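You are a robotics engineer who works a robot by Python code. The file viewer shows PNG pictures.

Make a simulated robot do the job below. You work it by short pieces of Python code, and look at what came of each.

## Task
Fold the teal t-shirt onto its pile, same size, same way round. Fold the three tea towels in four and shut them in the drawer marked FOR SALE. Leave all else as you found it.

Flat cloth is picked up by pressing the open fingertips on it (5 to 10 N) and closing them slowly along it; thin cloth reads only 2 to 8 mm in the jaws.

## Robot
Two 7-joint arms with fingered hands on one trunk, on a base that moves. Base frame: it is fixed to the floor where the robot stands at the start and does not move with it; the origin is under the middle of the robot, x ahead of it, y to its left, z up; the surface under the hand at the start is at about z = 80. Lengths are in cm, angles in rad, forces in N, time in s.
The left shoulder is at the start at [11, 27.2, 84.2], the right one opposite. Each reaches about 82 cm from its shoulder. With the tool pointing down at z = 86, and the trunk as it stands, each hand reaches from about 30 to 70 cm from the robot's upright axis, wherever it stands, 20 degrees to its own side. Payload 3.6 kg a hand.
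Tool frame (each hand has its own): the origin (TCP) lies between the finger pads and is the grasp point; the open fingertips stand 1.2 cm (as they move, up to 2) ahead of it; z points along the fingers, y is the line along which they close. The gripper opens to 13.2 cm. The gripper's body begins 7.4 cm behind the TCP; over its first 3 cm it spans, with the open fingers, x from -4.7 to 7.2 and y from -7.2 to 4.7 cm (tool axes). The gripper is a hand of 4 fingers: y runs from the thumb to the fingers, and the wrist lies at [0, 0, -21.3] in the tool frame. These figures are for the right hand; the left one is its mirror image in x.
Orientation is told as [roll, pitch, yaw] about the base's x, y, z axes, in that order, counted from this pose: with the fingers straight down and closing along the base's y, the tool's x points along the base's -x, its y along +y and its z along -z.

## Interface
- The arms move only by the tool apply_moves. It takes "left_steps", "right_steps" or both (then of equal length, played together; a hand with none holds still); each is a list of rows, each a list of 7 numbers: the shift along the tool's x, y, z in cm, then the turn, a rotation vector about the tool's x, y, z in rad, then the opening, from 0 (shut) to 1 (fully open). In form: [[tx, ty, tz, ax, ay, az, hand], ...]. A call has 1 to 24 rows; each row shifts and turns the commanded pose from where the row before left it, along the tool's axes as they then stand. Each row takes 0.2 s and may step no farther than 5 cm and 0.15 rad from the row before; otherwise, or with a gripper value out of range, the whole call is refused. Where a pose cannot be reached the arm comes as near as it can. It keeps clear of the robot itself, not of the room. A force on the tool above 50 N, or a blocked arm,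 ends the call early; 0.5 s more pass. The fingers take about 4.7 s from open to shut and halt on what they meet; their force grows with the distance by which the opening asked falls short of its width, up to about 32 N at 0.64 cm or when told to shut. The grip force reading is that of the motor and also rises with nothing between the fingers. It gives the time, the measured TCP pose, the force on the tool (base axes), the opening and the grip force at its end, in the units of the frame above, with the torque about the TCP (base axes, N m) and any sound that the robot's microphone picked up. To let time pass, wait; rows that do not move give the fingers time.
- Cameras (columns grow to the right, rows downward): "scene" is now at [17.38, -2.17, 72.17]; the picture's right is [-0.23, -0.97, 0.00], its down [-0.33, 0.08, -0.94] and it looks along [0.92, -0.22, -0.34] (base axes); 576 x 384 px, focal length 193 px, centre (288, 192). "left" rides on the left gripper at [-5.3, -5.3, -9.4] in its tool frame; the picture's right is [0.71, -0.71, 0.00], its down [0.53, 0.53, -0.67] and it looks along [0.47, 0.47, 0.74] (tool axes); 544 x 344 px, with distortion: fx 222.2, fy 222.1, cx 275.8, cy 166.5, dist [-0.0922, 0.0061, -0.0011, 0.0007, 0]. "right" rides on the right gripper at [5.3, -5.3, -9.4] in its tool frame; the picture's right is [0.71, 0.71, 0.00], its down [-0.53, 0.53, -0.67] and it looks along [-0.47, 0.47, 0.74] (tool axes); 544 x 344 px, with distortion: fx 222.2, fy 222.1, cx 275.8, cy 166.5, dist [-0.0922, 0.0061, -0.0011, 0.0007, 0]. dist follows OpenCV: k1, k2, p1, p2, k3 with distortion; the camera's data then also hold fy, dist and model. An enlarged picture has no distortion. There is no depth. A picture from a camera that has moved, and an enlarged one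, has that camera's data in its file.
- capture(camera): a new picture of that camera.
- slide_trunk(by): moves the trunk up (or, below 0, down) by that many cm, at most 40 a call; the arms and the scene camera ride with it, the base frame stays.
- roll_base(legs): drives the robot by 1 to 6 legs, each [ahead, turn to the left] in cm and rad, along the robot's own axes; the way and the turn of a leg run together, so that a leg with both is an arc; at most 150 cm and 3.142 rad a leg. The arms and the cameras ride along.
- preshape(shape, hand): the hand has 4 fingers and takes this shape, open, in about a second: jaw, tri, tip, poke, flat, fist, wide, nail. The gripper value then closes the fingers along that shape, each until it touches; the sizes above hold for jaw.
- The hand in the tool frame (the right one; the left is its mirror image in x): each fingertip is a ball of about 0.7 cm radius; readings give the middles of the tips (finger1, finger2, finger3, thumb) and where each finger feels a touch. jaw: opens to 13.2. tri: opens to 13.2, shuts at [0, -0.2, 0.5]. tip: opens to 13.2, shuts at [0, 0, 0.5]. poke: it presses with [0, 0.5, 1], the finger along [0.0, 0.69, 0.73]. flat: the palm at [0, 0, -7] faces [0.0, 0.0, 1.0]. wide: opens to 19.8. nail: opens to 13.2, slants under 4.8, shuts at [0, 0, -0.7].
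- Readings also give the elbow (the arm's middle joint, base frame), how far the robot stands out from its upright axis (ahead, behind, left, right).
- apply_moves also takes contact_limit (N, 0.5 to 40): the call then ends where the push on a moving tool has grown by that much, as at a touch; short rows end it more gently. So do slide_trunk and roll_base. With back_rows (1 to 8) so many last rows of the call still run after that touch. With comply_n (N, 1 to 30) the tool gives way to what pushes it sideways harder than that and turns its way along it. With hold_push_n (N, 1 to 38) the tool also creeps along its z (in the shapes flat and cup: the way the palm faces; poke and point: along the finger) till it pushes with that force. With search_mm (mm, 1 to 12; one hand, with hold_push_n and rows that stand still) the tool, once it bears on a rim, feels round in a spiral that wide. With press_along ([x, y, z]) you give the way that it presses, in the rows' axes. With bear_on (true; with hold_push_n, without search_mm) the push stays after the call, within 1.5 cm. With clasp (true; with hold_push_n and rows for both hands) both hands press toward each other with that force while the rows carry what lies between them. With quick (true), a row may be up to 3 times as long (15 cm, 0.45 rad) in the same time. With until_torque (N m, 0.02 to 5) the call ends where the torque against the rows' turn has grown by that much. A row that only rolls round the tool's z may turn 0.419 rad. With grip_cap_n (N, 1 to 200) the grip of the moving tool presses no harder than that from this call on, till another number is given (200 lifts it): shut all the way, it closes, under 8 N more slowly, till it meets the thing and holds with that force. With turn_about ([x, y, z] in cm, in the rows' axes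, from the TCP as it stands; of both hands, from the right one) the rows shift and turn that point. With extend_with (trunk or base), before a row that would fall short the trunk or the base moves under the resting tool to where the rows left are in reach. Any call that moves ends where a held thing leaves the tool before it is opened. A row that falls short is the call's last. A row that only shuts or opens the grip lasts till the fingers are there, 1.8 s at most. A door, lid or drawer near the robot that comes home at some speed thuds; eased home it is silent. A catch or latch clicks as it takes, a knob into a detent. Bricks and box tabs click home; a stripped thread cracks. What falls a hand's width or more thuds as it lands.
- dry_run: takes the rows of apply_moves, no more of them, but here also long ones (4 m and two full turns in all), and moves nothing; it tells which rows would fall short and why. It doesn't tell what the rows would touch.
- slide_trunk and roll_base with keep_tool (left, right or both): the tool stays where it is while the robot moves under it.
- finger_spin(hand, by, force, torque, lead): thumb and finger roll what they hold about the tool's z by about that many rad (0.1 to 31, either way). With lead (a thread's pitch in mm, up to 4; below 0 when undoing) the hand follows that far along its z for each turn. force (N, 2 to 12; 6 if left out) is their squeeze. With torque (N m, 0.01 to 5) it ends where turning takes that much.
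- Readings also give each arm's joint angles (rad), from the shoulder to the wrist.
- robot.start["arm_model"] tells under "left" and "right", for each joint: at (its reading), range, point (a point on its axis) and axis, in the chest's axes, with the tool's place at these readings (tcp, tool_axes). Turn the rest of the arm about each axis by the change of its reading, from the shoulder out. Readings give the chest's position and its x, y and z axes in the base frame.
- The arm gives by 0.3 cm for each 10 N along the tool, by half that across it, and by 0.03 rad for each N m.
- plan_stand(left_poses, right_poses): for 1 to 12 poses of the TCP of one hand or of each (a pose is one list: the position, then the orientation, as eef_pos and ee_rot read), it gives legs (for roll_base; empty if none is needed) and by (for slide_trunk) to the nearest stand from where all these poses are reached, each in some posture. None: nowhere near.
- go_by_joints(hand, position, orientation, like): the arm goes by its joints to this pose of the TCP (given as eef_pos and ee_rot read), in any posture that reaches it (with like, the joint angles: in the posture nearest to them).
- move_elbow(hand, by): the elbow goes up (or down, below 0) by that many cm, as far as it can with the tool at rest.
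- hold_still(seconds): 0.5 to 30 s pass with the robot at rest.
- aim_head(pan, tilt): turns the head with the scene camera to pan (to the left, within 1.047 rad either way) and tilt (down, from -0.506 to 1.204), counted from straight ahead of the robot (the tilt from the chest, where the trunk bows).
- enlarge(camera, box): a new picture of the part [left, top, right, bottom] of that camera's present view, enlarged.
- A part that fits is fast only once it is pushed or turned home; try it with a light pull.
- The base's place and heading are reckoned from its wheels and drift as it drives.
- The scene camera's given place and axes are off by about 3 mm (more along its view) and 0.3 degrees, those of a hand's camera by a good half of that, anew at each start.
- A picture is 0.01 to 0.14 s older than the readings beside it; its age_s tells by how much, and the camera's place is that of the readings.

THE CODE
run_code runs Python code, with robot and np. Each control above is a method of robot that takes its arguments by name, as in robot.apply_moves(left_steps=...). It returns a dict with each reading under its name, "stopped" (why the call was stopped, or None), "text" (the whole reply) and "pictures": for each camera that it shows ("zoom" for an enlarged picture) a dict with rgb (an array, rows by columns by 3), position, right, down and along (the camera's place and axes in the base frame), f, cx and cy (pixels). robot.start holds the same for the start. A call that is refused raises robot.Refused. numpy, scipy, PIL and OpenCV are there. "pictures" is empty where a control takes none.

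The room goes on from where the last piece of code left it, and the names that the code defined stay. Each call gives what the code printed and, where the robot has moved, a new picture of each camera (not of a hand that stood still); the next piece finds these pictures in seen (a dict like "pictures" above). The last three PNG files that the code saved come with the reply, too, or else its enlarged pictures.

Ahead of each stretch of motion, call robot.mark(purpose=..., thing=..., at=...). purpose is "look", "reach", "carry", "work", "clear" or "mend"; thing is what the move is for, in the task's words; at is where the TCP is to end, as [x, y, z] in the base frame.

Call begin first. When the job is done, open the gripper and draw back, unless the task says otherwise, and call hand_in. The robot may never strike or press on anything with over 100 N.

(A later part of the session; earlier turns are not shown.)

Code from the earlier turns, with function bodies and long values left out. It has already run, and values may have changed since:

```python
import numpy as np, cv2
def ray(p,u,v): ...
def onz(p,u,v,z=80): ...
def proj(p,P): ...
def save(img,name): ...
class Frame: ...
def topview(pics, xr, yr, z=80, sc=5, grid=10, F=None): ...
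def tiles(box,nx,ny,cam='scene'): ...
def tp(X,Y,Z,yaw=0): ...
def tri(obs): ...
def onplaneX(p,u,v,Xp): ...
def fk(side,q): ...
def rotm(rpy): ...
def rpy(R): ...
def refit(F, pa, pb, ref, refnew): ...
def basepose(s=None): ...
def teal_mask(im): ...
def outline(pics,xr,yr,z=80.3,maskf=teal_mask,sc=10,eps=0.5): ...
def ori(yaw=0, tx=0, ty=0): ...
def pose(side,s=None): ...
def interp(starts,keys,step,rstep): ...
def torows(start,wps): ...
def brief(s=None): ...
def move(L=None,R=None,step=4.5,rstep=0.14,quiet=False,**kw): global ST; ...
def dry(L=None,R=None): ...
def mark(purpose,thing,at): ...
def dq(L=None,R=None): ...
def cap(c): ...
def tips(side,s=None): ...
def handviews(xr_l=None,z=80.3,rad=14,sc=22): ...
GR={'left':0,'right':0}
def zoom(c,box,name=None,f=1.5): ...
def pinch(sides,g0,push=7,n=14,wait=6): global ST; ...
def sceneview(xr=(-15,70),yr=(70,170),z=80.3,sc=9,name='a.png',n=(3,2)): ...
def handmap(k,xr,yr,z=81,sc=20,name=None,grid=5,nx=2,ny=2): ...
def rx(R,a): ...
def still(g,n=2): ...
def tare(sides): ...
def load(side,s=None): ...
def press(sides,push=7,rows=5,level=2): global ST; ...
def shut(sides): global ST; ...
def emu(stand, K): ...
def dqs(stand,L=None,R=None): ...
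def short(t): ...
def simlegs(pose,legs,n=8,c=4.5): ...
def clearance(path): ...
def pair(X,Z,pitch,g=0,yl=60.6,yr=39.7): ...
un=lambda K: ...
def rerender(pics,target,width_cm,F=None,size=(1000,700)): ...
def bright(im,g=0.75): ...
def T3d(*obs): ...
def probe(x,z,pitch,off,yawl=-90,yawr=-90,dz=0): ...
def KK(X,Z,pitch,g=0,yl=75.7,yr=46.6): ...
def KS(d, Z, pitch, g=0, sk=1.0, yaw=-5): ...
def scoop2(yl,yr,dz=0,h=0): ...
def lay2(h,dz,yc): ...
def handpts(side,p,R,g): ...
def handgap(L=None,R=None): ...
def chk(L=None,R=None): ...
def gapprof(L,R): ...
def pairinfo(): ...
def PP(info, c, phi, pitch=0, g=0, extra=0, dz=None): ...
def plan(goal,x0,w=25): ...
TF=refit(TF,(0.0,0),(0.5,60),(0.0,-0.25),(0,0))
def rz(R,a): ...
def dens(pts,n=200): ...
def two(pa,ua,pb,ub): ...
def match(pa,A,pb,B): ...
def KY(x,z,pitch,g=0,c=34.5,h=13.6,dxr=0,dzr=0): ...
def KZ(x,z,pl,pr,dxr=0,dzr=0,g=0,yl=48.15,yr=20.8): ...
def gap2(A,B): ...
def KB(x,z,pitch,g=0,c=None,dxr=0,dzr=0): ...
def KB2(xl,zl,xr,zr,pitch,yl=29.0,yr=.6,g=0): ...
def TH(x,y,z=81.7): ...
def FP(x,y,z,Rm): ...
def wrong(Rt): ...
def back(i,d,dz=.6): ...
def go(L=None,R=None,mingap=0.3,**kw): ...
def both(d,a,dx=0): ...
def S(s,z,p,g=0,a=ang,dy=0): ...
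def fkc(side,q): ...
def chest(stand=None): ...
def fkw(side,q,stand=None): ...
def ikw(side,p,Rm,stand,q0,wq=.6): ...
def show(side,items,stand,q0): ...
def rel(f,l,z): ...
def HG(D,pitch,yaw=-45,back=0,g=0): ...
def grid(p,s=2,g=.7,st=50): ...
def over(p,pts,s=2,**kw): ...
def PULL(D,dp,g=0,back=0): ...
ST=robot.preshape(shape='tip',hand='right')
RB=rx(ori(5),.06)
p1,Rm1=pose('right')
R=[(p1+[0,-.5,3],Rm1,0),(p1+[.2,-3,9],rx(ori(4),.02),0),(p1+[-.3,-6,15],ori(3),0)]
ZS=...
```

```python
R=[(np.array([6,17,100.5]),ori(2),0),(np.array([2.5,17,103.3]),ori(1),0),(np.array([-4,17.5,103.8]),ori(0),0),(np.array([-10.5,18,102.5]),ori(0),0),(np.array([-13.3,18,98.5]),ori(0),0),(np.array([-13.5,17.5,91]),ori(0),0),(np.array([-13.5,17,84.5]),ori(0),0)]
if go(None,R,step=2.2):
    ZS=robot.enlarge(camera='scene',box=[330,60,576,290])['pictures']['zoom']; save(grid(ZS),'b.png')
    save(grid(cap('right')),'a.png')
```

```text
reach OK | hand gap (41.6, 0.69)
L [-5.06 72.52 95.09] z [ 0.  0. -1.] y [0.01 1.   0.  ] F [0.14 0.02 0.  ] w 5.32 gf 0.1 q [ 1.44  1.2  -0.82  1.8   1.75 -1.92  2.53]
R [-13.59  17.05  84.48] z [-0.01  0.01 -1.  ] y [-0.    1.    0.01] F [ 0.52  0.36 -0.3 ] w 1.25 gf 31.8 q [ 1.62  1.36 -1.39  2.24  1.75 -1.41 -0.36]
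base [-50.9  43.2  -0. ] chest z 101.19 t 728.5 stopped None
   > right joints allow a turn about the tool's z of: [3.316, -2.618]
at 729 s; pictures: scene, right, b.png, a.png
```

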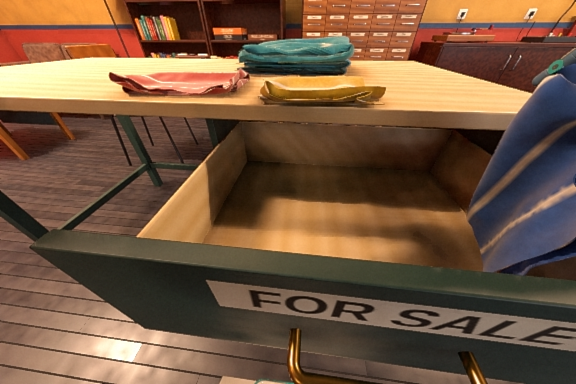

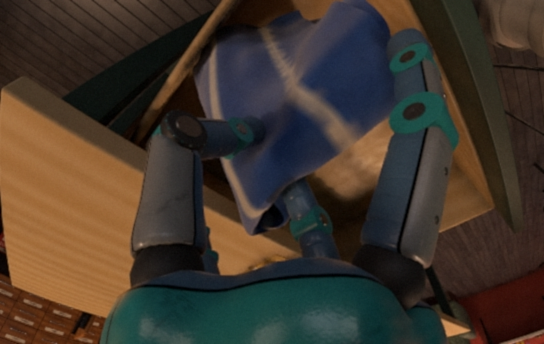

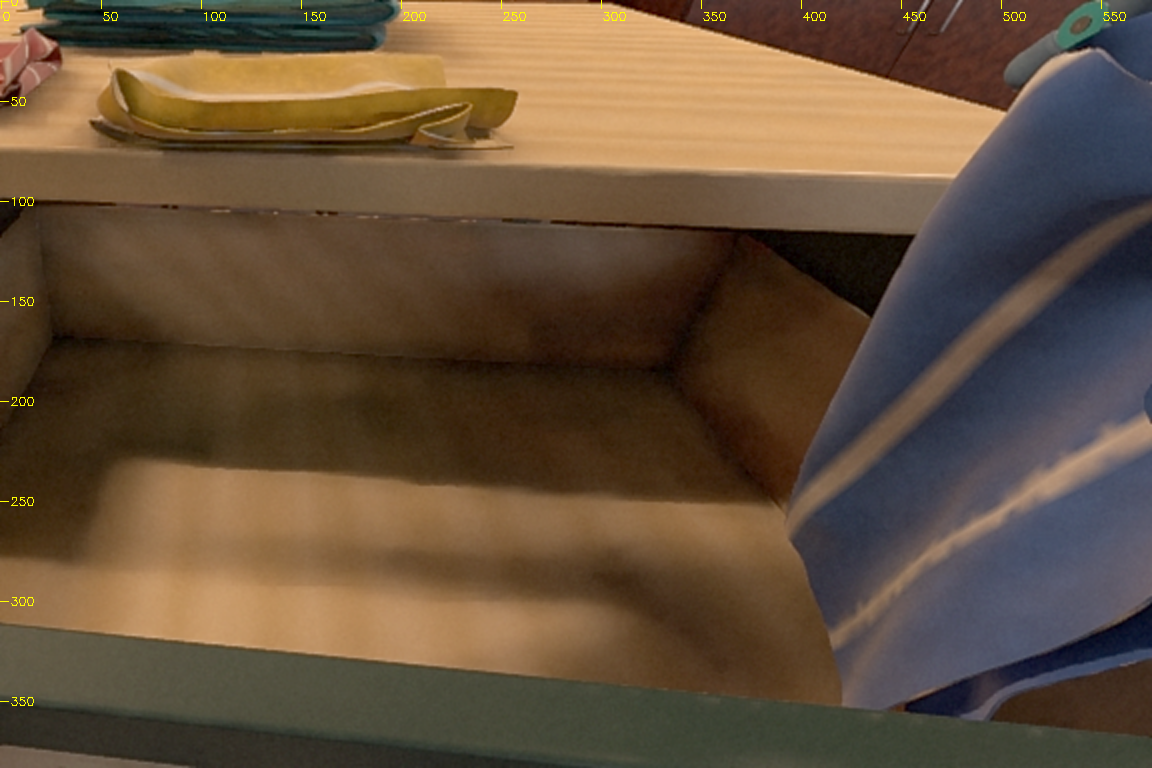

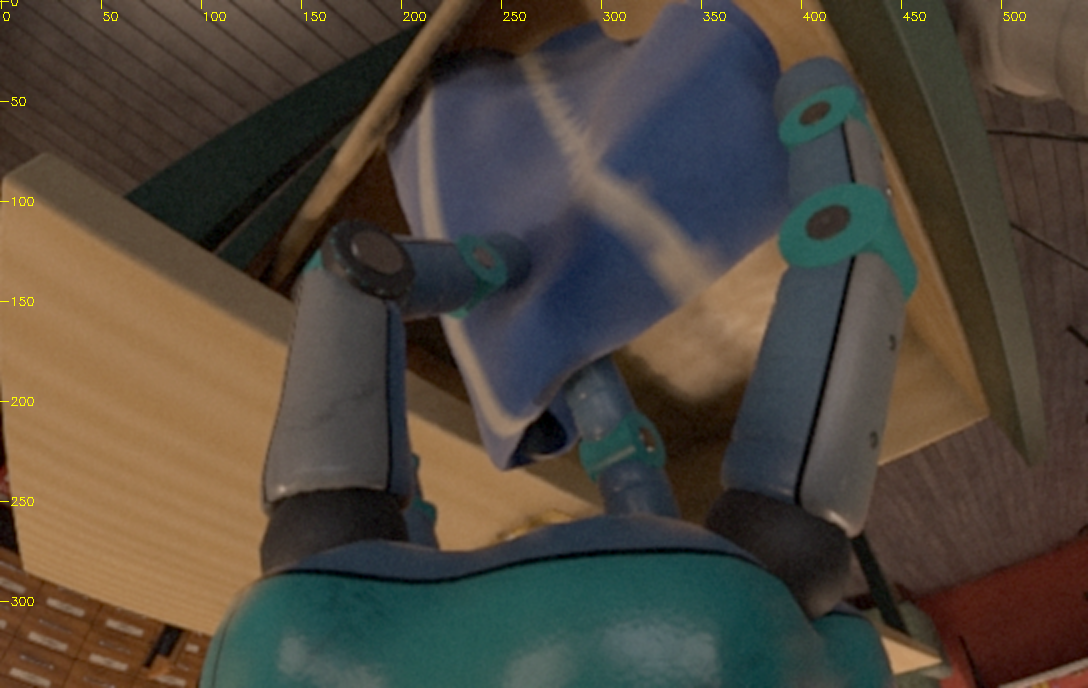

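```python
PR=cap('right')
for nm,u,v,z in (('tail',262,28,64),('tail far',217,40,64),('tail',295,13,64),('rim R',190,54,71.5),('rim R',225,8,71.5),('rim R',147,112,71.5),('front top inner',440,20,76.7),('front top inner',500,190,76.7),('table edge',100,130,77.2),('table edge',250,228,77.2),('table top',100,150,80),('box corner',494,207,71.5),('front floor',438,140,60)):
    print(nm,TF.t(onz(PR,u,v,z)))
ZS=robot.enlarge(camera='scene',box=[330,60,576,290])['pictures']['zoom']
print(TF.t(onz(ZS,393,266,64)))
match(PR,[(217,40),(262,28)],ZS,[(393,266),(403,300),(415,325),(420,352)])
```

```text
tail [-14.53  14.12  64.  ]
tail far [-9.72 11.08 64.  ]
tail [-18.38  15.71  64.  ]
rim R [-9.23 10.08 71.5 ]
rim R [-14.57  10.17  71.5 ]
rim R [-0.36  9.77 71.5 ]
front top inner [-25.91  21.17  76.7 ]
front top inner [-26.02  46.95  76.7 ]
table edge [-0.12  7.66 77.2 ]
table edge [ 2.02 27.97 77.2 ]
table top [-1.15  8.96 80.  ]
box corner [-26.46  62.72  71.5 ]
front floor [-24.89  51.23  60.  ]
[-8.17 14.84 64.  ]
(217, 40) [-8.1 11.  58.9] err 0.01 [403. 299.] range [-8.2 11.  59. ] [-8.1 11.  58.7]
(262, 28) [-14.1  14.4  60.9] err 0.01 [416. 333.] range [-14.1  14.4  61.1] [-14.   14.4  60.6]
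at 729 s; pictures: 2039_zoom.png
```

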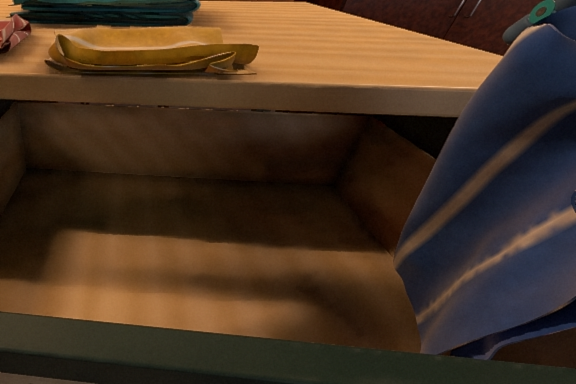

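```python
def LAY(y,z,p,x=-13.3,yaw=0,g=0): return (np.array([x,y,z]),ori(yaw,0,-p),g)
def armclear(side,q=None):
    p,Rm,pts=fkw(side,q if q is not None else ST[side+'_joint angles'])
    P=np.vstack([np.linspace(pts[1],pts[3],12),np.linspace(pts[3],pts[5],14),np.linspace(pts[5],p-Rm[:,2]*10,5)])
    boxes={'front':([-27.8,8,57],[-25.8,65,76.8]),'table':([-.8,0,77],[76,160,80]),'wallL':([-26,61.4,57],[15,62.8,71.6]),'wallR':([-26,9.3,57],[15,10.8,71.6])}
    return {k:round(float(np.linalg.norm(np.maximum(np.maximum(np.array(a)-P,P-np.array(b)),0),axis=1).min()),1) for k,(a,b) in boxes.items()},np.round(pts[3]),np.round(pts[5])
R=[LAY(16.3,82,0),LAY(17,80,2),LAY(19.5,76.7,8),LAY(23,73,16),LAY(27,68.7,24),LAY(30.5,65,31),LAY(32.7,62.7,36)]
q=np.array(ST['right_joint angles'])
for k in R:
    q,e=ikw('right',k[0],k[1],None,q); print(np.round(q,2),round(e,2),armclear('right',q))
if go(None,R[:5],step=1.4,rstep=.06):
    print(armclear('right'))
    save(grid(cap('right')),'a.png')
```

```text
[ 1.57  1.35 -1.42  2.24  1.67 -1.37 -0.37] 0.0 ({'front': 19.7, 'table': 17.3, 'wallL': 49.5, 'wallR': 21.1}, array([-26.,  -9., 109.]), array([-13.,  16., 103.]))
[ 1.55  1.29 -1.46  2.23  1.6  -1.37 -0.31] 0.0 ({'front': 18.2, 'table': 16.0, 'wallL': 47.7, 'wallR': 19.5}, array([-25.,  -8., 108.]), array([-13.,  18., 101.]))
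[ 1.54  1.1  -1.52  2.19  1.5  -1.43 -0.16] 0.0 ({'front': 15.9, 'table': 14.1, 'wallL': 43.2, 'wallR': 18.1}, array([-21.,  -4., 106.]), array([-13.,  22.,  98.]))
[ 1.54  0.85 -1.6   2.08  1.43 -1.52 -0.01] 0.0 ({'front': 13.8, 'table': 12.8, 'wallL': 37.3, 'wallR': 18.6}, array([-17.,   2., 103.]), array([-13.,  29.,  93.]))
[ 1.52  0.58 -1.67  1.88  1.4  -1.6   0.07] 0.0 ({'front': 12.5, 'table': 12.5, 'wallL': 30.3, 'wallR': 21.2}, array([-14.,   9., 100.]), array([-13.,  36.,  88.]))
[ 1.49  0.35 -1.73  1.64  1.4  -1.66  0.07] 0.0 ({'front': 12.5, 'table': 12.5, 'wallL': 23.1, 'wallR': 24.2}, array([-14.,  16.,  96.]), array([-13.,  41.,  83.]))
[ 1.46  0.19 -1.76  1.44  1.4  -1.71  0.04] 0.0 ({'front': 12.5, 'table': 12.5, 'wallL': 18.2, 'wallR': 24.1}, array([-15.,  20.,  94.]), array([-13.,  45.,  80.]))
reach OK | hand gap (25.0, 0.93)
L [-5.08 72.52 95.09] z [ 0.  0. -1.] y [0.01 1.   0.  ] F [ 0.24 -0.18  0.  ] w 5.32 gf 0.2 q [ 1.44  1.2  -0.83  1.8   1.75 -1.91  2.53]
R [-13.22  27.01  68.7 ] z [ 0.   -0.41 -0.91] y [ 0.    0.91 -0.41] F [ 1.08 -0.05  0.1 ] w 1.25 gf 31.3 q [ 1.54  0.58 -1.68  1.88  1.41 -1.59  0.07]
base [-50.9  43.2  -0. ] chest z 101.24 t 732.6 stopped None
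   > right joints allow a turn about the tool's z of: [2.967, -2.967]
({'front': 12.5, 'table': 12.5, 'wallL': 30.3, 'wallR': 21.3}, array([-14.,   9., 100.]), array([-13.,  36.,  88.]))
at 733 s; pictures: scene, right, a.png
```

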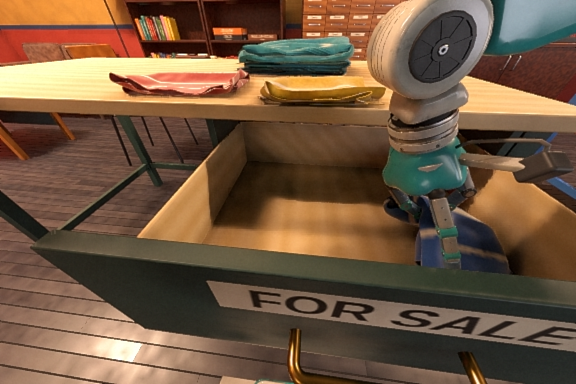

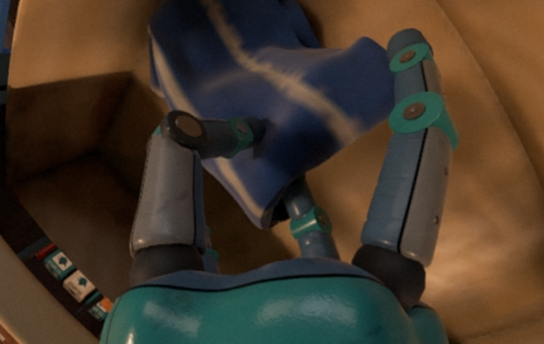

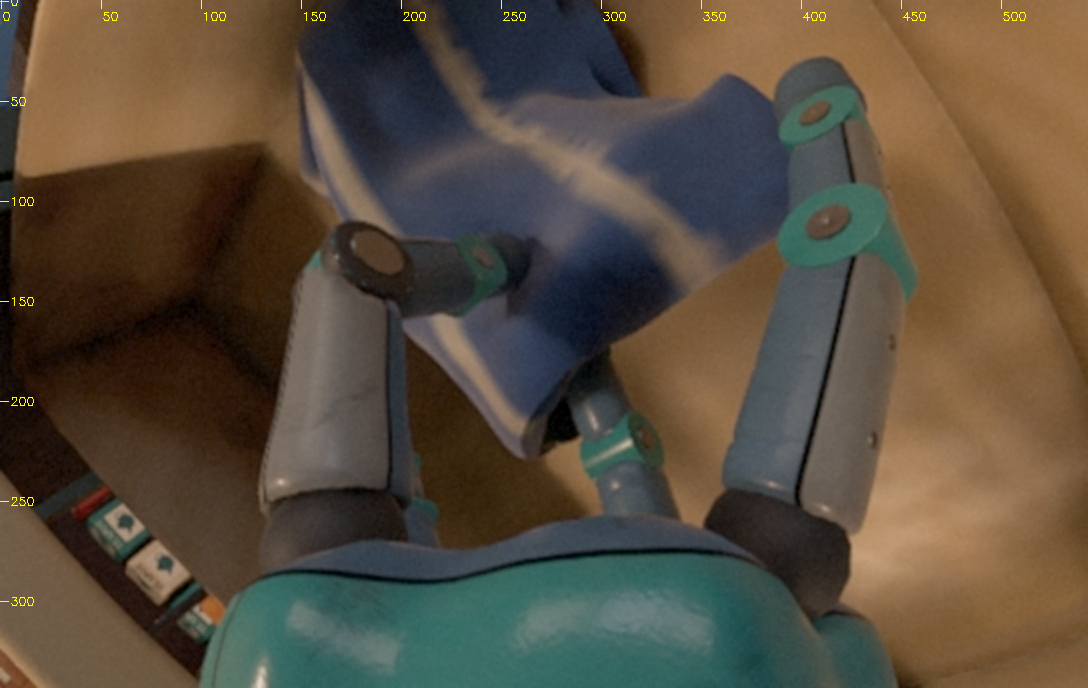

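```python
R=[LAY(30.5,65.2,33),LAY(33,63,42),LAY(33.8,62.3,46)]
if go(None,R,step=.9,rstep=.06,contact_limit=5):
    print(armclear('right'),np.round(tips('right'),1))
    save(grid(cap('right')),'a.png')
    ZS=robot.enlarge(camera='scene',box=[320,160,540,300])['pictures']['zoom']; save(grid(ZS),'b.png')
```

```text
reach OK | hand gap (19.8, 0.75)
L [-5.06 72.53 95.05] z [ 0.  0. -1.] y [0.01 1.   0.  ] F [0.28 0.04 0.  ] w 5.32 gf 0.0 q [ 1.44  1.2  -0.83  1.8   1.75 -1.91  2.53]
R [-13.18  33.78  62.32] z [-0.   -0.72 -0.69] y [ 0.01  0.69 -0.72] F [0.82 0.27 0.2 ] w 1.25 gf 31.8 q [ 1.51  0.01 -1.89  1.21  1.51 -1.77 -0.01]
base [-50.9  43.2  -0. ] chest z 101.29 t 736.9 stopped None
   > right joints allow a turn about the tool's z of: [2.967, -2.967]
({'front': 12.3, 'table': 12.5, 'wallL': 13.5, 'wallR': 26.6}, array([-17.,  26.,  94.]), array([-13.,  49.,  77.])) [[-20.6  33.5  62.1]
 [-13.1  33.1  62.4]
 [ -4.7  33.7  62.3]
 [-13.2  32.4  63.5]]
at 737 s; pictures: scene, right, a.png, b.png
```

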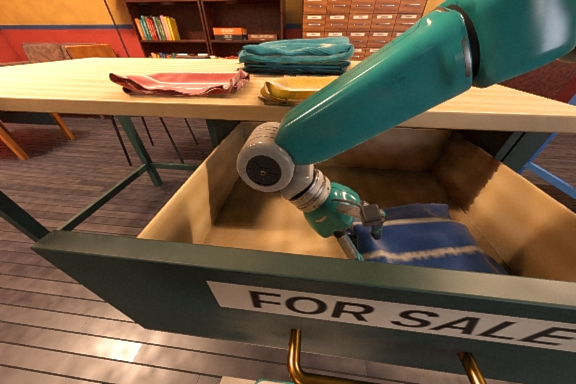

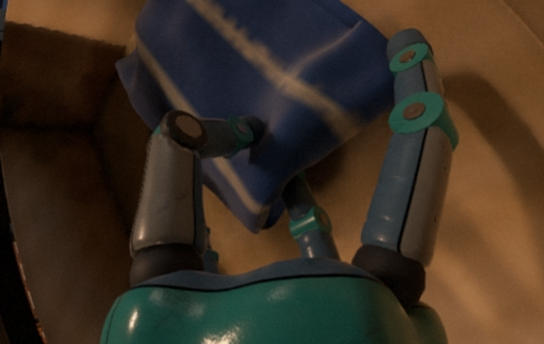

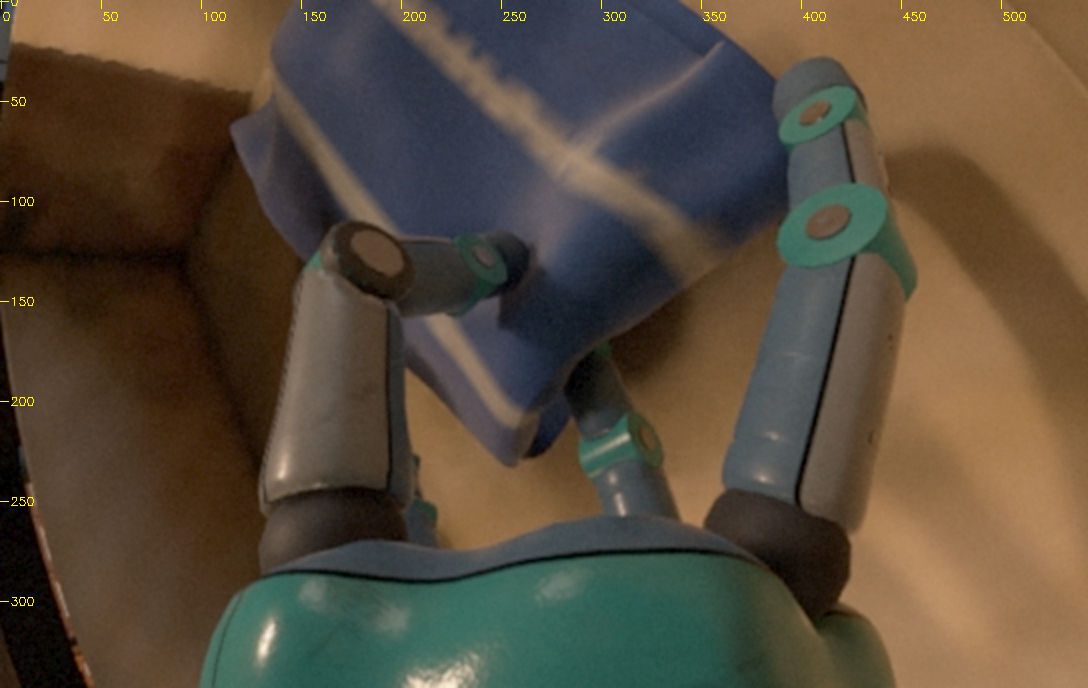

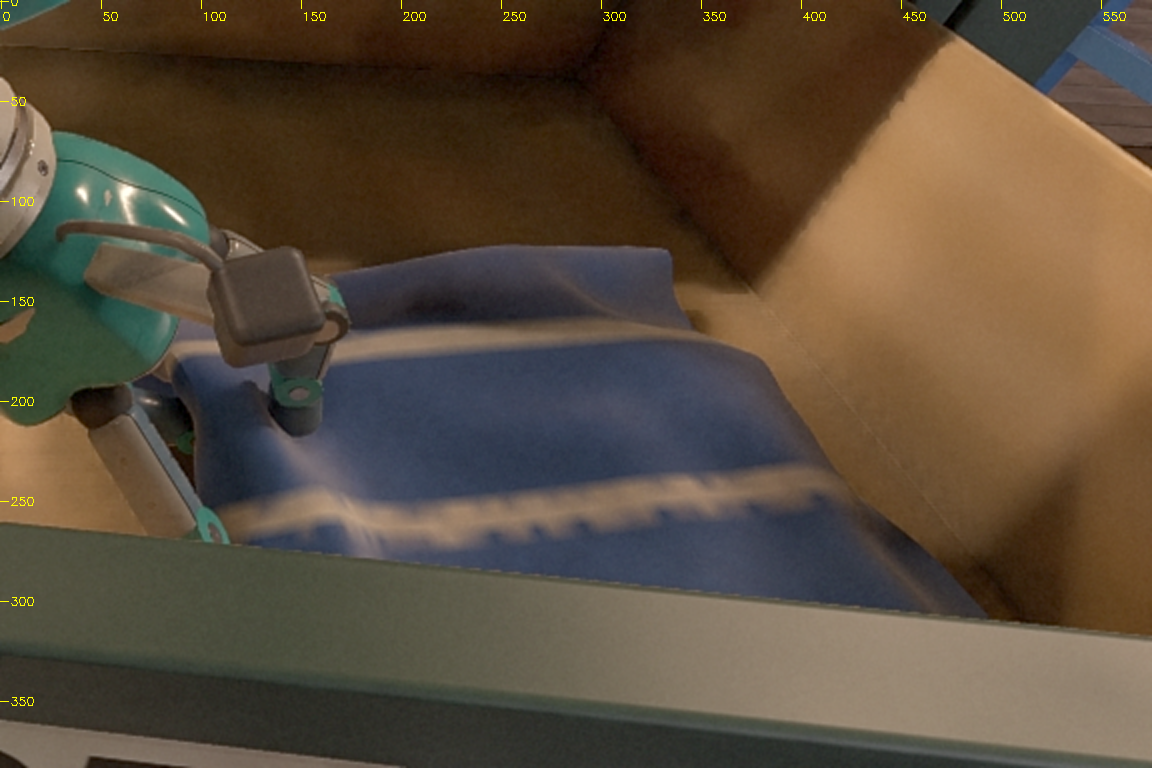

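```python
PR=cap('right')
print('far-right corner'); T3d((PR,116,63),(ZS,334,125))
print('far stripe'); match(ZS,[(345,166),(300,164),(250,167),(200,172)],PR,[(134,30),(145,55),(160,80),(180,105)])
print('near stripe'); match(ZS,[(410,243),(350,248),(280,257),(220,262),(170,255),(120,262)],PR,[(150,-35),(185,0),(230,37),(285,80),(320,105),(358,133)])
for z in (59,60,61):
    print(z,'floor corner R cam',TF.t(onz(PR,93,128,z)),'scene',TF.t(onz(ZS,290,38,z)))
T3d((PR,93,128),(ZS,290,38))
ZR=robot.enlarge(camera='right',box=[90,0,330,150])['pictures']['zoom']; save(grid(ZR,g=.55),'a.png')
ZS2=robot.enlarge(camera='scene',box=[410,190,530,285])['pictures']['zoom']; save(grid(ZS2,g=.55),'b.png')
```

```text
far-right corner
[-0.02 11.96 60.38] [0.06 0.06]
far stripe
(345, 166) [-0.2  8.9 55.9] err 0.14 [145.  55.] range [-6.6 15.4 62.1] [ 19.3 -10.9  37. ]
(300, 164) [-5.9 17.9 61.4] err 0.30 [145.  55.] range [-9.8 21.4 65.2] [ 4.3  8.6 51.4]
(250, 167) [-10.8  25.   65.5] err 0.09 [145.  55.] range [-12.9  26.7  67.6] [-3.8 19.5 58.6]
(200, 172) [-10.2  27.4  64.2] err 0.00 [173.  97.] range [-15.4  31.   69.6] [-8.2 26.1 62.2]
near stripe
(410, 243) [-11.6  13.1  60.3] err 0.02 [165. -20.] range [-12.   13.6  60.8] [-11.1  12.4  59.7]
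(350, 248) [-12.2  17.   60. ] err 0.03 [185.   0.] range [-12.5  17.4  60.5] [-11.9  16.7  59.6]
(280, 257) [-13.3  21.9  59.9] err 0.01 [216.  26.] range [-13.5  22.2  60.3] [-13.   21.7  59.6]
(220, 262) [-14.5  26.4  60.6] err 0.03 [247.  50.] range [-14.7  26.5  60.8] [-14.4  26.2  60.4]
(170, 255) [-15.8  30.5  62.8] err 0.03 [274.  72.] range [-15.9  30.5  62.8] [-15.8  30.5  62.7]
(120, 262) [-16.9  33.7  63.1] err 0.01 [323. 107.] range [-16.8  33.7  63. ] [-17.   33.8  63.4]
59 floor corner R cam [14.09 10.61 59.  ] scene [16.11  7.63 59.  ]
60 floor corner R cam [11.68 12.54 60.  ] scene [14.44  8.82 60.  ]
61 floor corner R cam [ 9.28 14.47 61.  ] scene [12.77 10.02 61.  ]
[23.03  3.04 55.09] [0.32 0.32]
at 737 s; pictures: a.png, b.png
```

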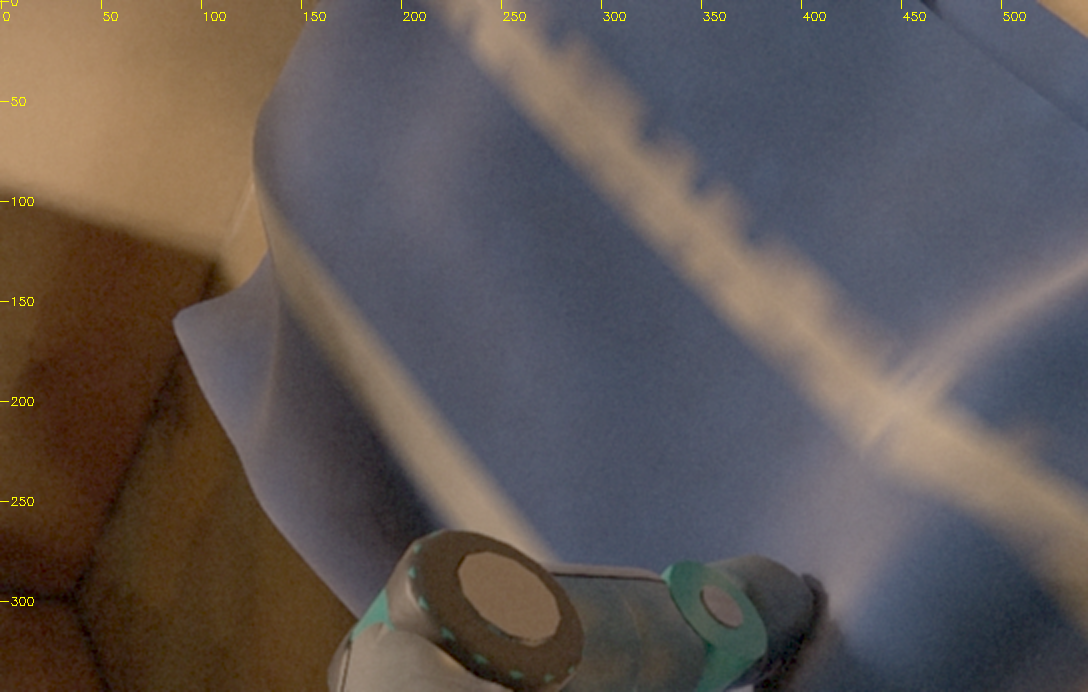

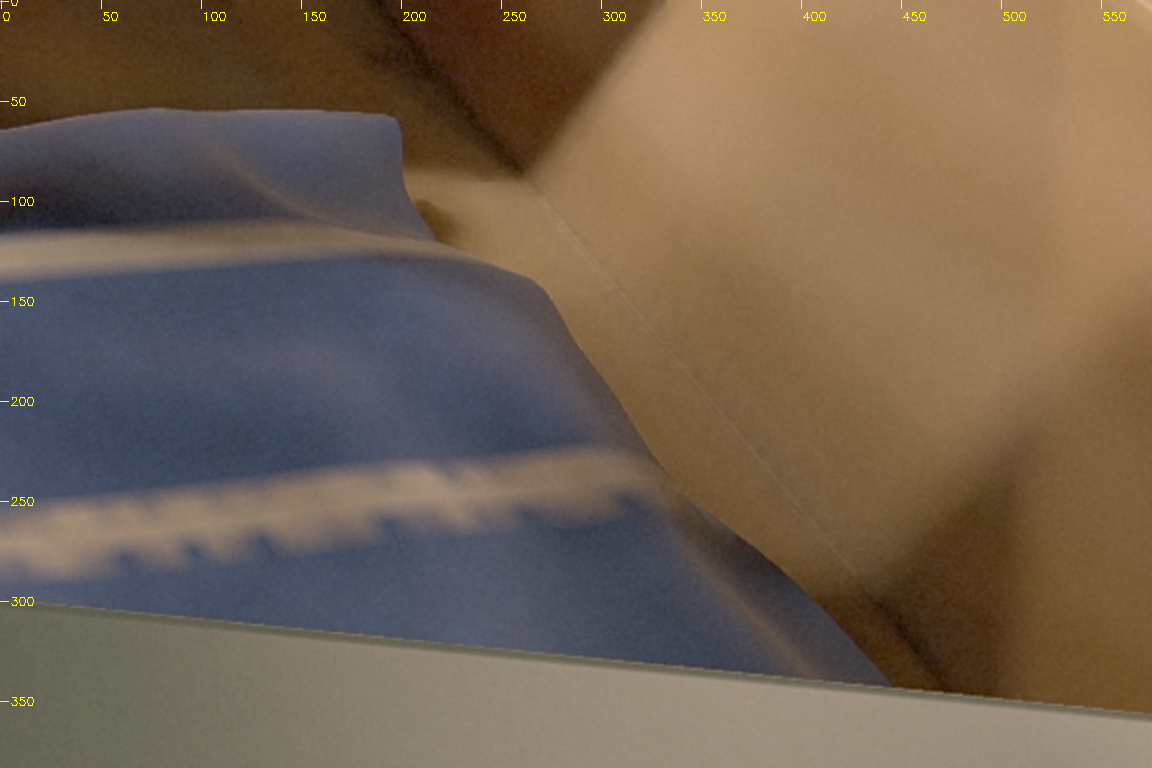

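```python
R=[LAY(34.8,62.0,47)]
R2=[LAY(37,62.1,47,g=.24),LAY(39.5,62.6,45,g=.24)]
R3=[LAY(41.5,66,35,g=.24),LAY(41,73,18,g=.24)]
if short(dq(None,R+R2+R3))=='OK':
    move(None,R,step=.6,contact_limit=5,quiet=True)
    mark('clear','blue tea towel',R3[-1][0])
    ST=robot.apply_moves(right_steps=still(.24,1)); GR['right']=.24; brief()
    move(None,R2,step=.9,contact_limit=5,quiet=True)
    if not ST['stopped']: move(None,R3,step=2.5,rstep=.1)
    else: brief()
    save(grid(cap('right')),'a.png')
    ZS=robot.enlarge(camera='scene',box=[320,160,540,300])['pictures']['zoom']; save(grid(ZS,g=.6),'b.png')
else: print(dq(None,R+R2+R3))
```

```text
right hand would fall short: row 3 (row 3: the arm would meet the robot's body; short by 0.9 cm and 0.017 rad; another posture of the arm reaches the last pose; with extend_with the robot looks for a place from which the rows are in reach)
at 737 s; pictures: scene
```

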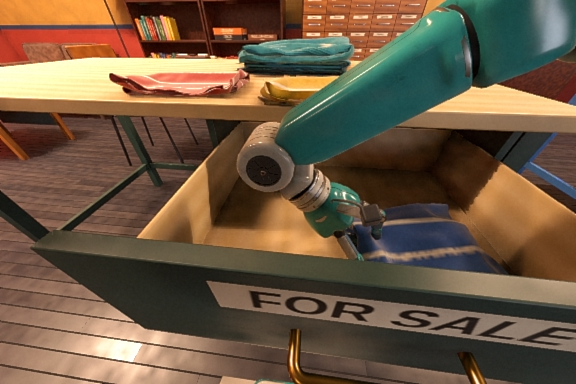

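```python
R=[LAY(34.8,62.0,46)]
R2=[LAY(37,62.0,43,g=.24),LAY(39.5,62.3,37,g=.24)]
R3=[LAY(41.5,66,27,g=.24),LAY(40.5,73,12,g=.24)]
if short(dq(None,R+R2+R3))=='OK':
    move(None,R,step=.6,contact_limit=5,quiet=True)
    mark('clear','blue tea towel',R3[-1][0])
    ST=robot.apply_moves(right_steps=still(.24,1)); GR['right']=.24; brief()
    move(None,R2,step=.9,contact_limit=5,quiet=True)
    if not ST['stopped']: move(None,R3,step=2.5,rstep=.1)
    else: brief()
    save(grid(cap('right')),'a.png')
    ZS=robot.enlarge(camera='scene',box=[320,160,540,300])['pictures']['zoom']; save(grid(ZS,g=.6),'b.png')
else: print(dq(None,R+R2+R3))
```

```text
L [-5.09 72.53 95.09] z [ 0.  0. -1.] y [0.01 1.   0.  ] F [0.18 0.24 0.  ] w 5.32 gf 0.0 q [ 1.44  1.2  -0.83  1.8   1.75 -1.91  2.53]
R [-13.32  34.83  62.14] z [ 0.   -0.72 -0.69] y [-0.01  0.69 -0.72] F [ 0.81 -1.09  4.5 ] w 3.0 gf 0.1 q [ 1.5  -0.03 -1.88  1.16  1.51 -1.78 -0.03]
base [-50.9  43.2  -0. ] chest z 101.29 t 739.0 stopped None
   > right_touch: [-, [-0.02, 3.85, -0.37], -, -]
   > right joints allow a turn about the tool's z of: [2.967, -2.967]
L [-5.06 72.57 95.07] z [ 0.  0. -1.] y [0.01 1.   0.  ] F [ 0.12  0.16 -0.1 ] w 5.32 gf 0.1 q [ 1.44  1.2  -0.82  1.8   1.75 -1.92  2.53]
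R [-13.27  40.48  73.02] z [ 0.   -0.21 -0.98] y [ 0.    0.98 -0.21] F [ 0.9   0.21 -0.3 ] w 3.23 gf 0.0 q [ 1.64  0.36 -1.53  1.71  1.53 -1.52  0.1 ]
base [-50.9  43.2  -0. ] chest z 101.2 t 743.5 stopped None
   > right joints allow a turn about the tool's z of: [2.967, -2.967]
at 743 s; pictures: scene, right, a.png, b.png
```

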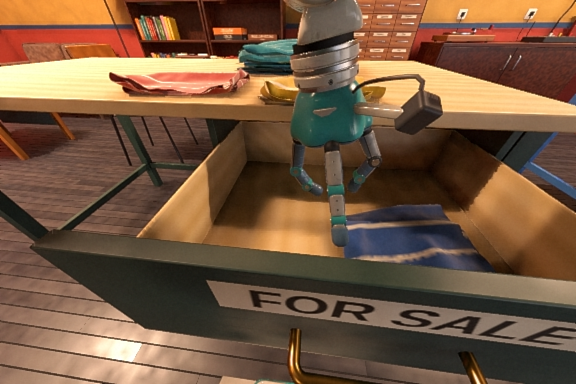

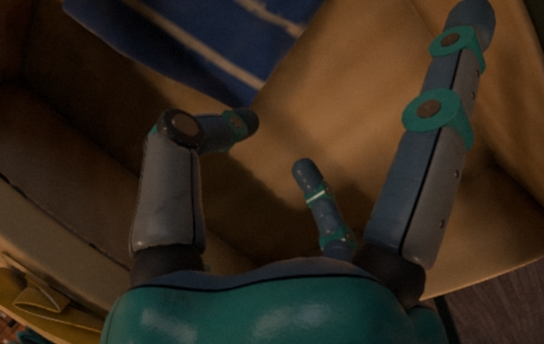

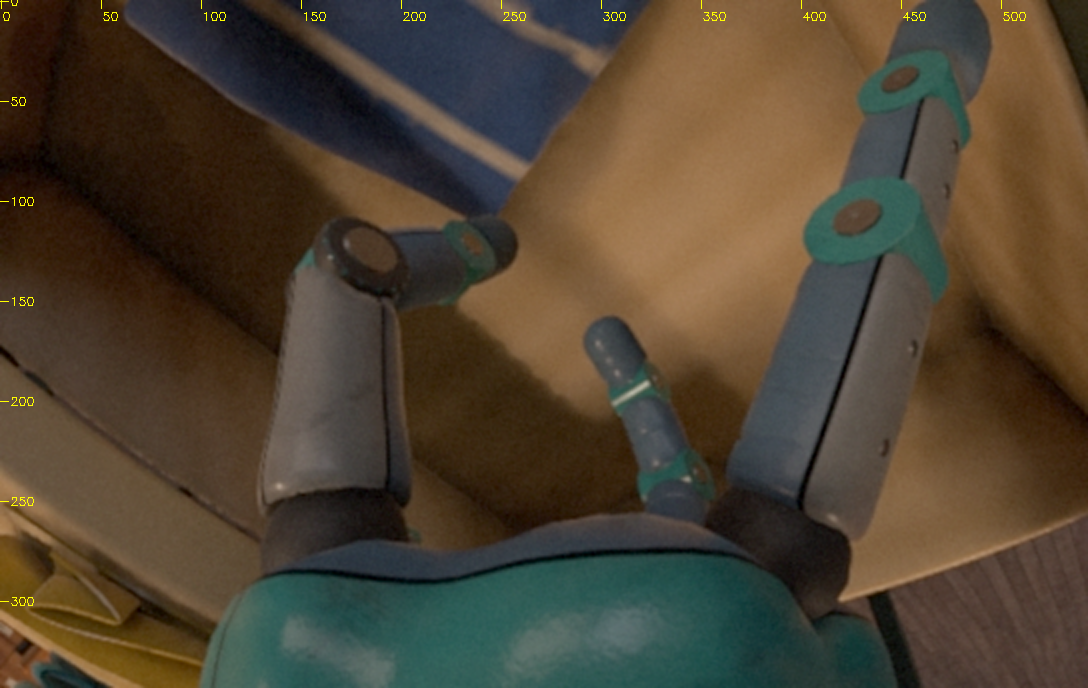

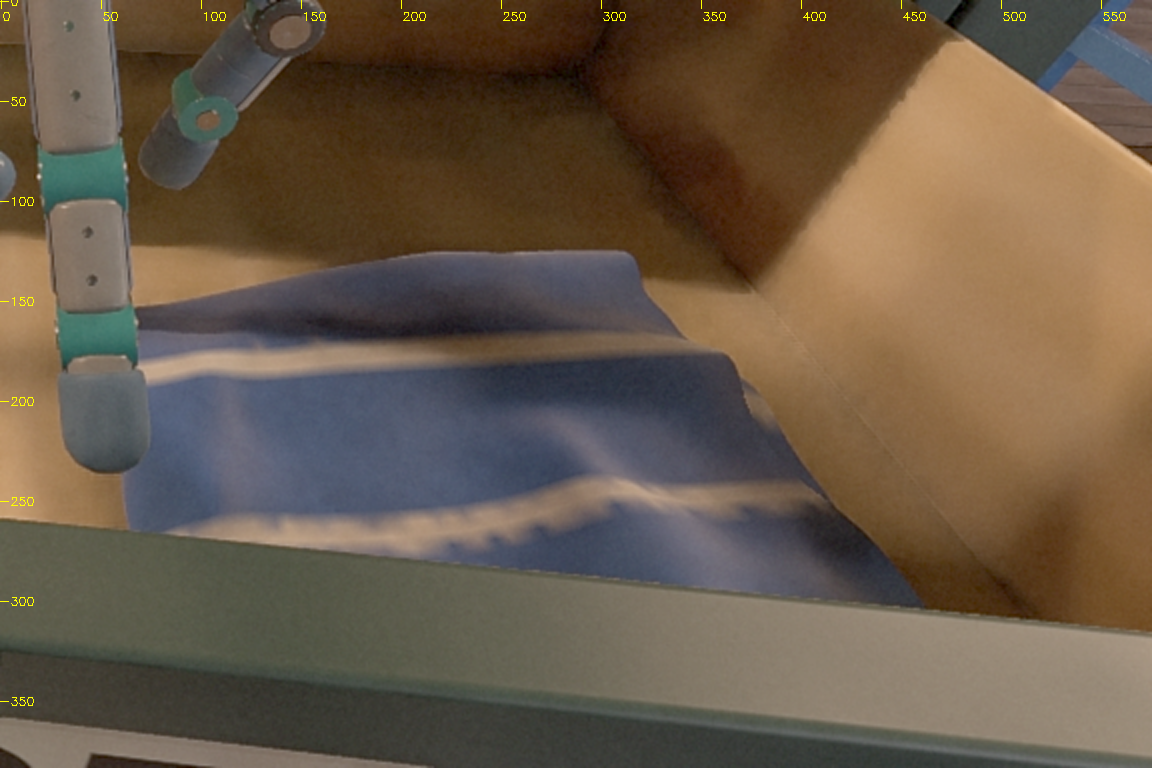

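```python
R=[(np.array([-13.3,34,81]),ori(0),.3),(np.array([-13.3,22,86]),ori(0),.3)]
L=[(np.array([3,77,92.5]),ori(0),.41),(np.array([11,80,88]),rx(ori(0),.04),.41)]
mark('reach','red tea towel',(12,80,82))
if go(L,R,step=3):
    PL=cap('left'); PR=cap('right'); save(np.vstack([grid(PL),grid(PR)]),'a.png')
    ZS=robot.enlarge(camera='scene',box=[90,30,270,120])['pictures']['zoom']; save(grid(ZS),'b.png')
    save(np.hstack([topview([PL],(-5,28),(58,92),z=81,sc=20,grid=5)[:660],topview([PR],(-28,5),(8,42),z=60.5,sc=20,grid=5)[:660]]),'c.png')
```

```text
reach OK | hand gap (17.8, 0.0)
L [10.99 79.94 88.09] z [-0.   -0.03 -1.  ] y [ 0.    1.   -0.03] F [0. 0. 0.] w 5.32 gf 0.2 q [ 1.53  0.92 -1.08  0.88  1.54 -1.73  1.86]
R [-13.25  21.95  85.92] z [-0.  0. -1.] y [-0.  1.  0.] F [ 0.92  0.07 -0.1 ] w 4.03 gf 0.0 q [ 1.62  1.19 -1.29  2.2   1.76 -1.49 -0.22]
base [-50.9  43.2  -0. ] chest z 101.16 t 746.3 stopped None
   > left joints allow a turn about the tool's z of: [4.712, -1.047]
   > right joints allow a turn about the tool's z of: [3.316, -2.793]
at 746 s; pictures: scene, right, left, a.png, b.png, c.png
```

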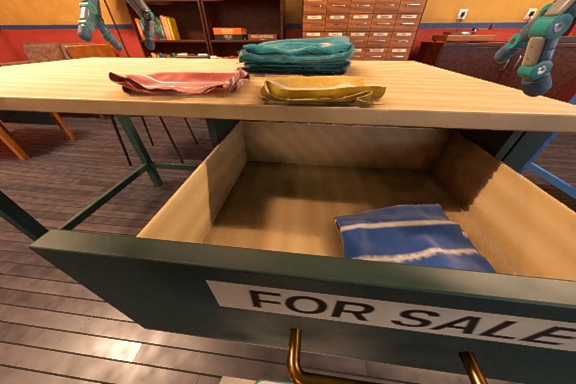

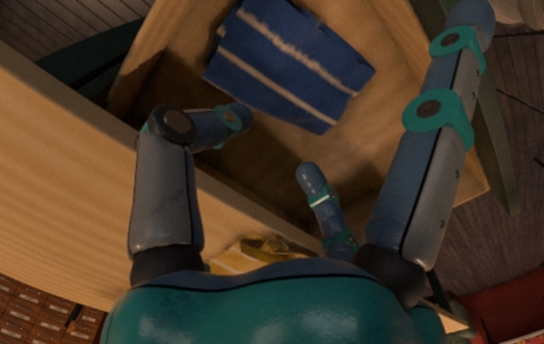

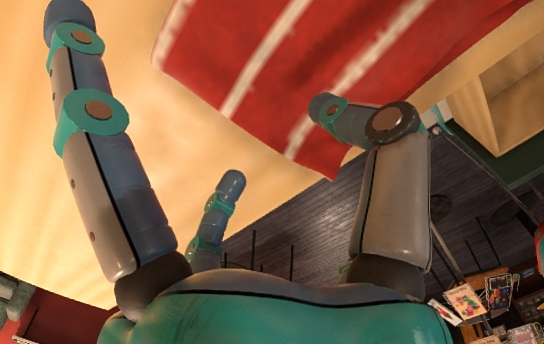

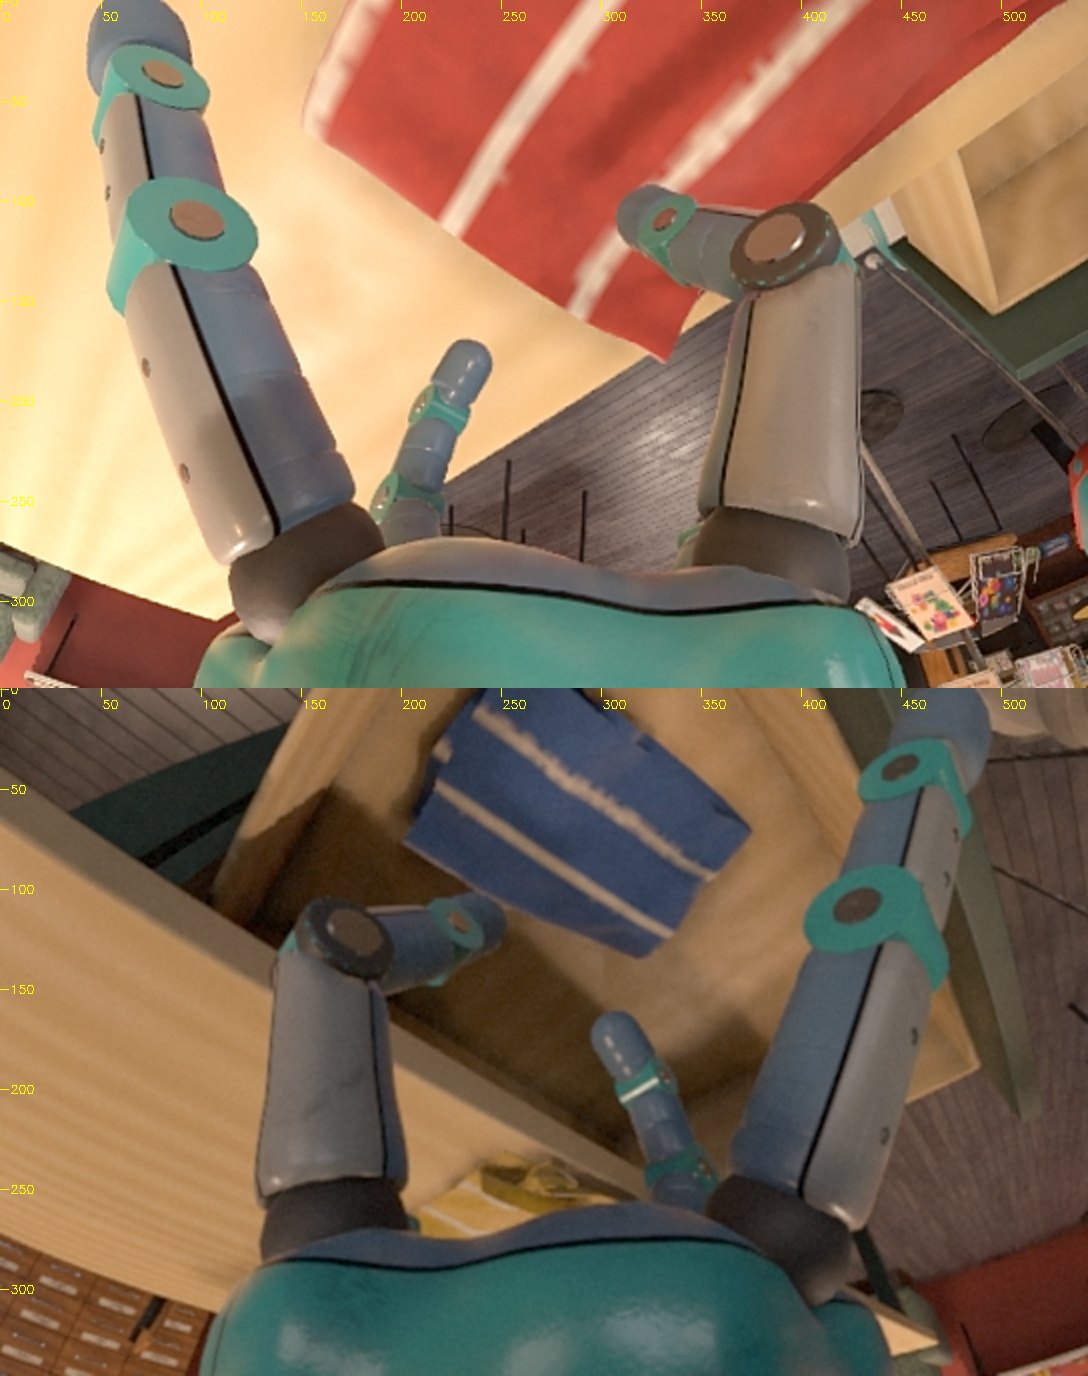

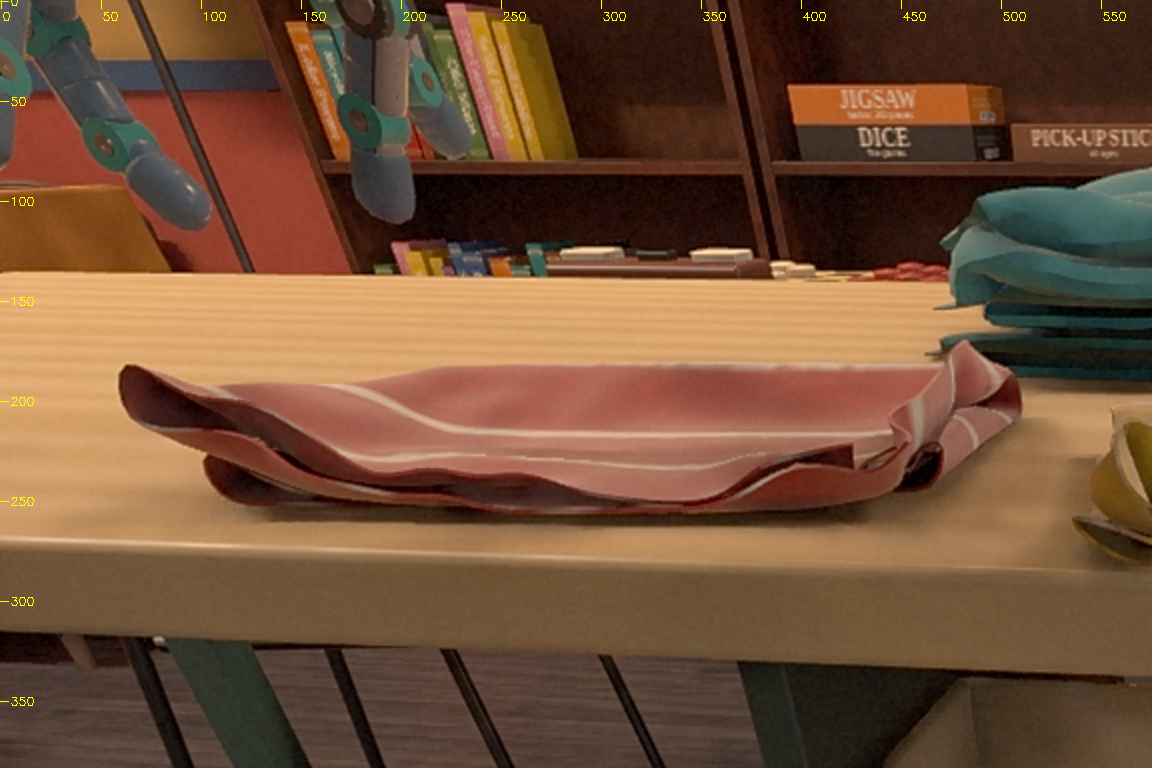

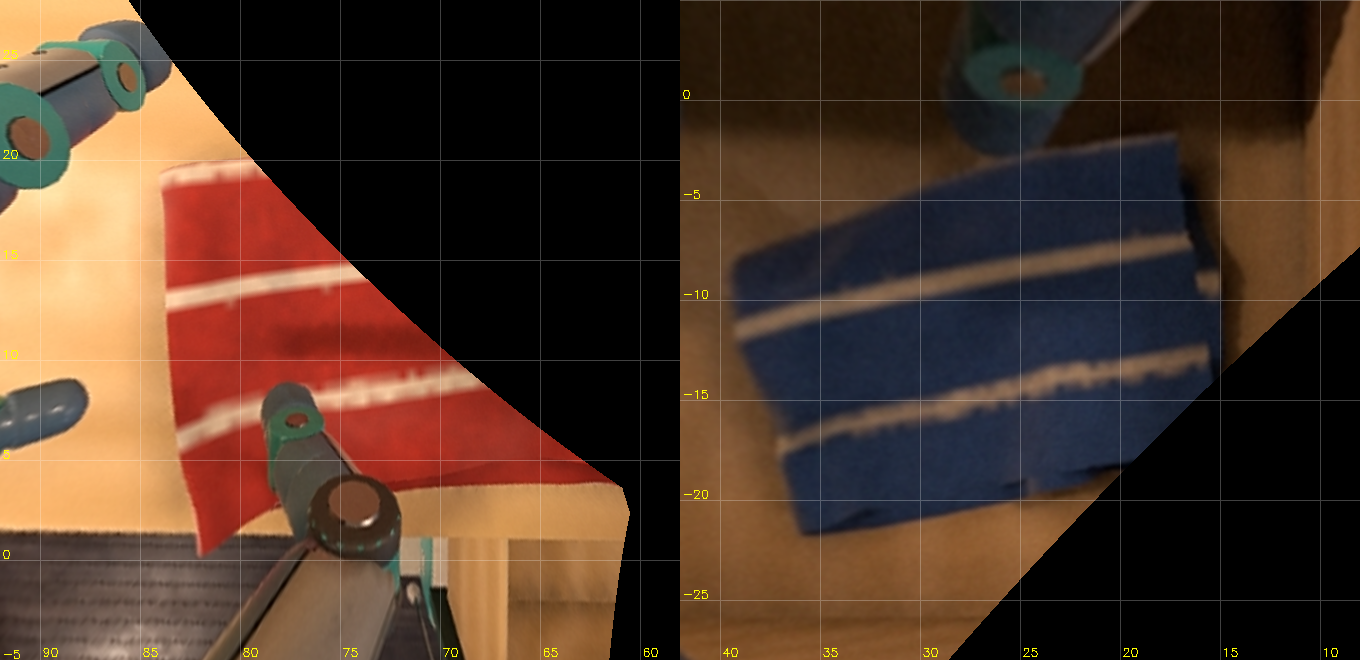

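```python
T3d((ZS,61,187),(PL,333,180)); T3d((ZS,102,195),(PL,289,156)); T3d((ZS,164,192),(PL,225,115)); T3d((ZS,222,185),(PL,153,62))
for X in (3,4,5): print(X,onplaneX(ZS,103,232,X),onplaneX(ZS,120,251,X))
print(np.round(tips('left'),1))
```

```text
[ 3.14 80.6  83.85] [0.04 0.04]
[ 7.19 81.96 82.85] [0.02 0.02]
[13.3  82.77 82.24] [0.19 0.19]
[19.36 82.79 81.94] [0.5 0.5]
3 [ 3.   79.17 81.57] [ 3.   78.66 80.56]
4 [ 4.   80.11 81.36] [ 4.   79.58 80.32]
5 [ 5.   81.05 81.16] [ 5.   80.51 80.09]
[[20.7 80.  89. ]
 [11.  83.4 87.5]
 [ 1.4 80.  89. ]
 [10.9 76.5 87.7]]
at 746 s; pictures: none, as the robot has not moved
```

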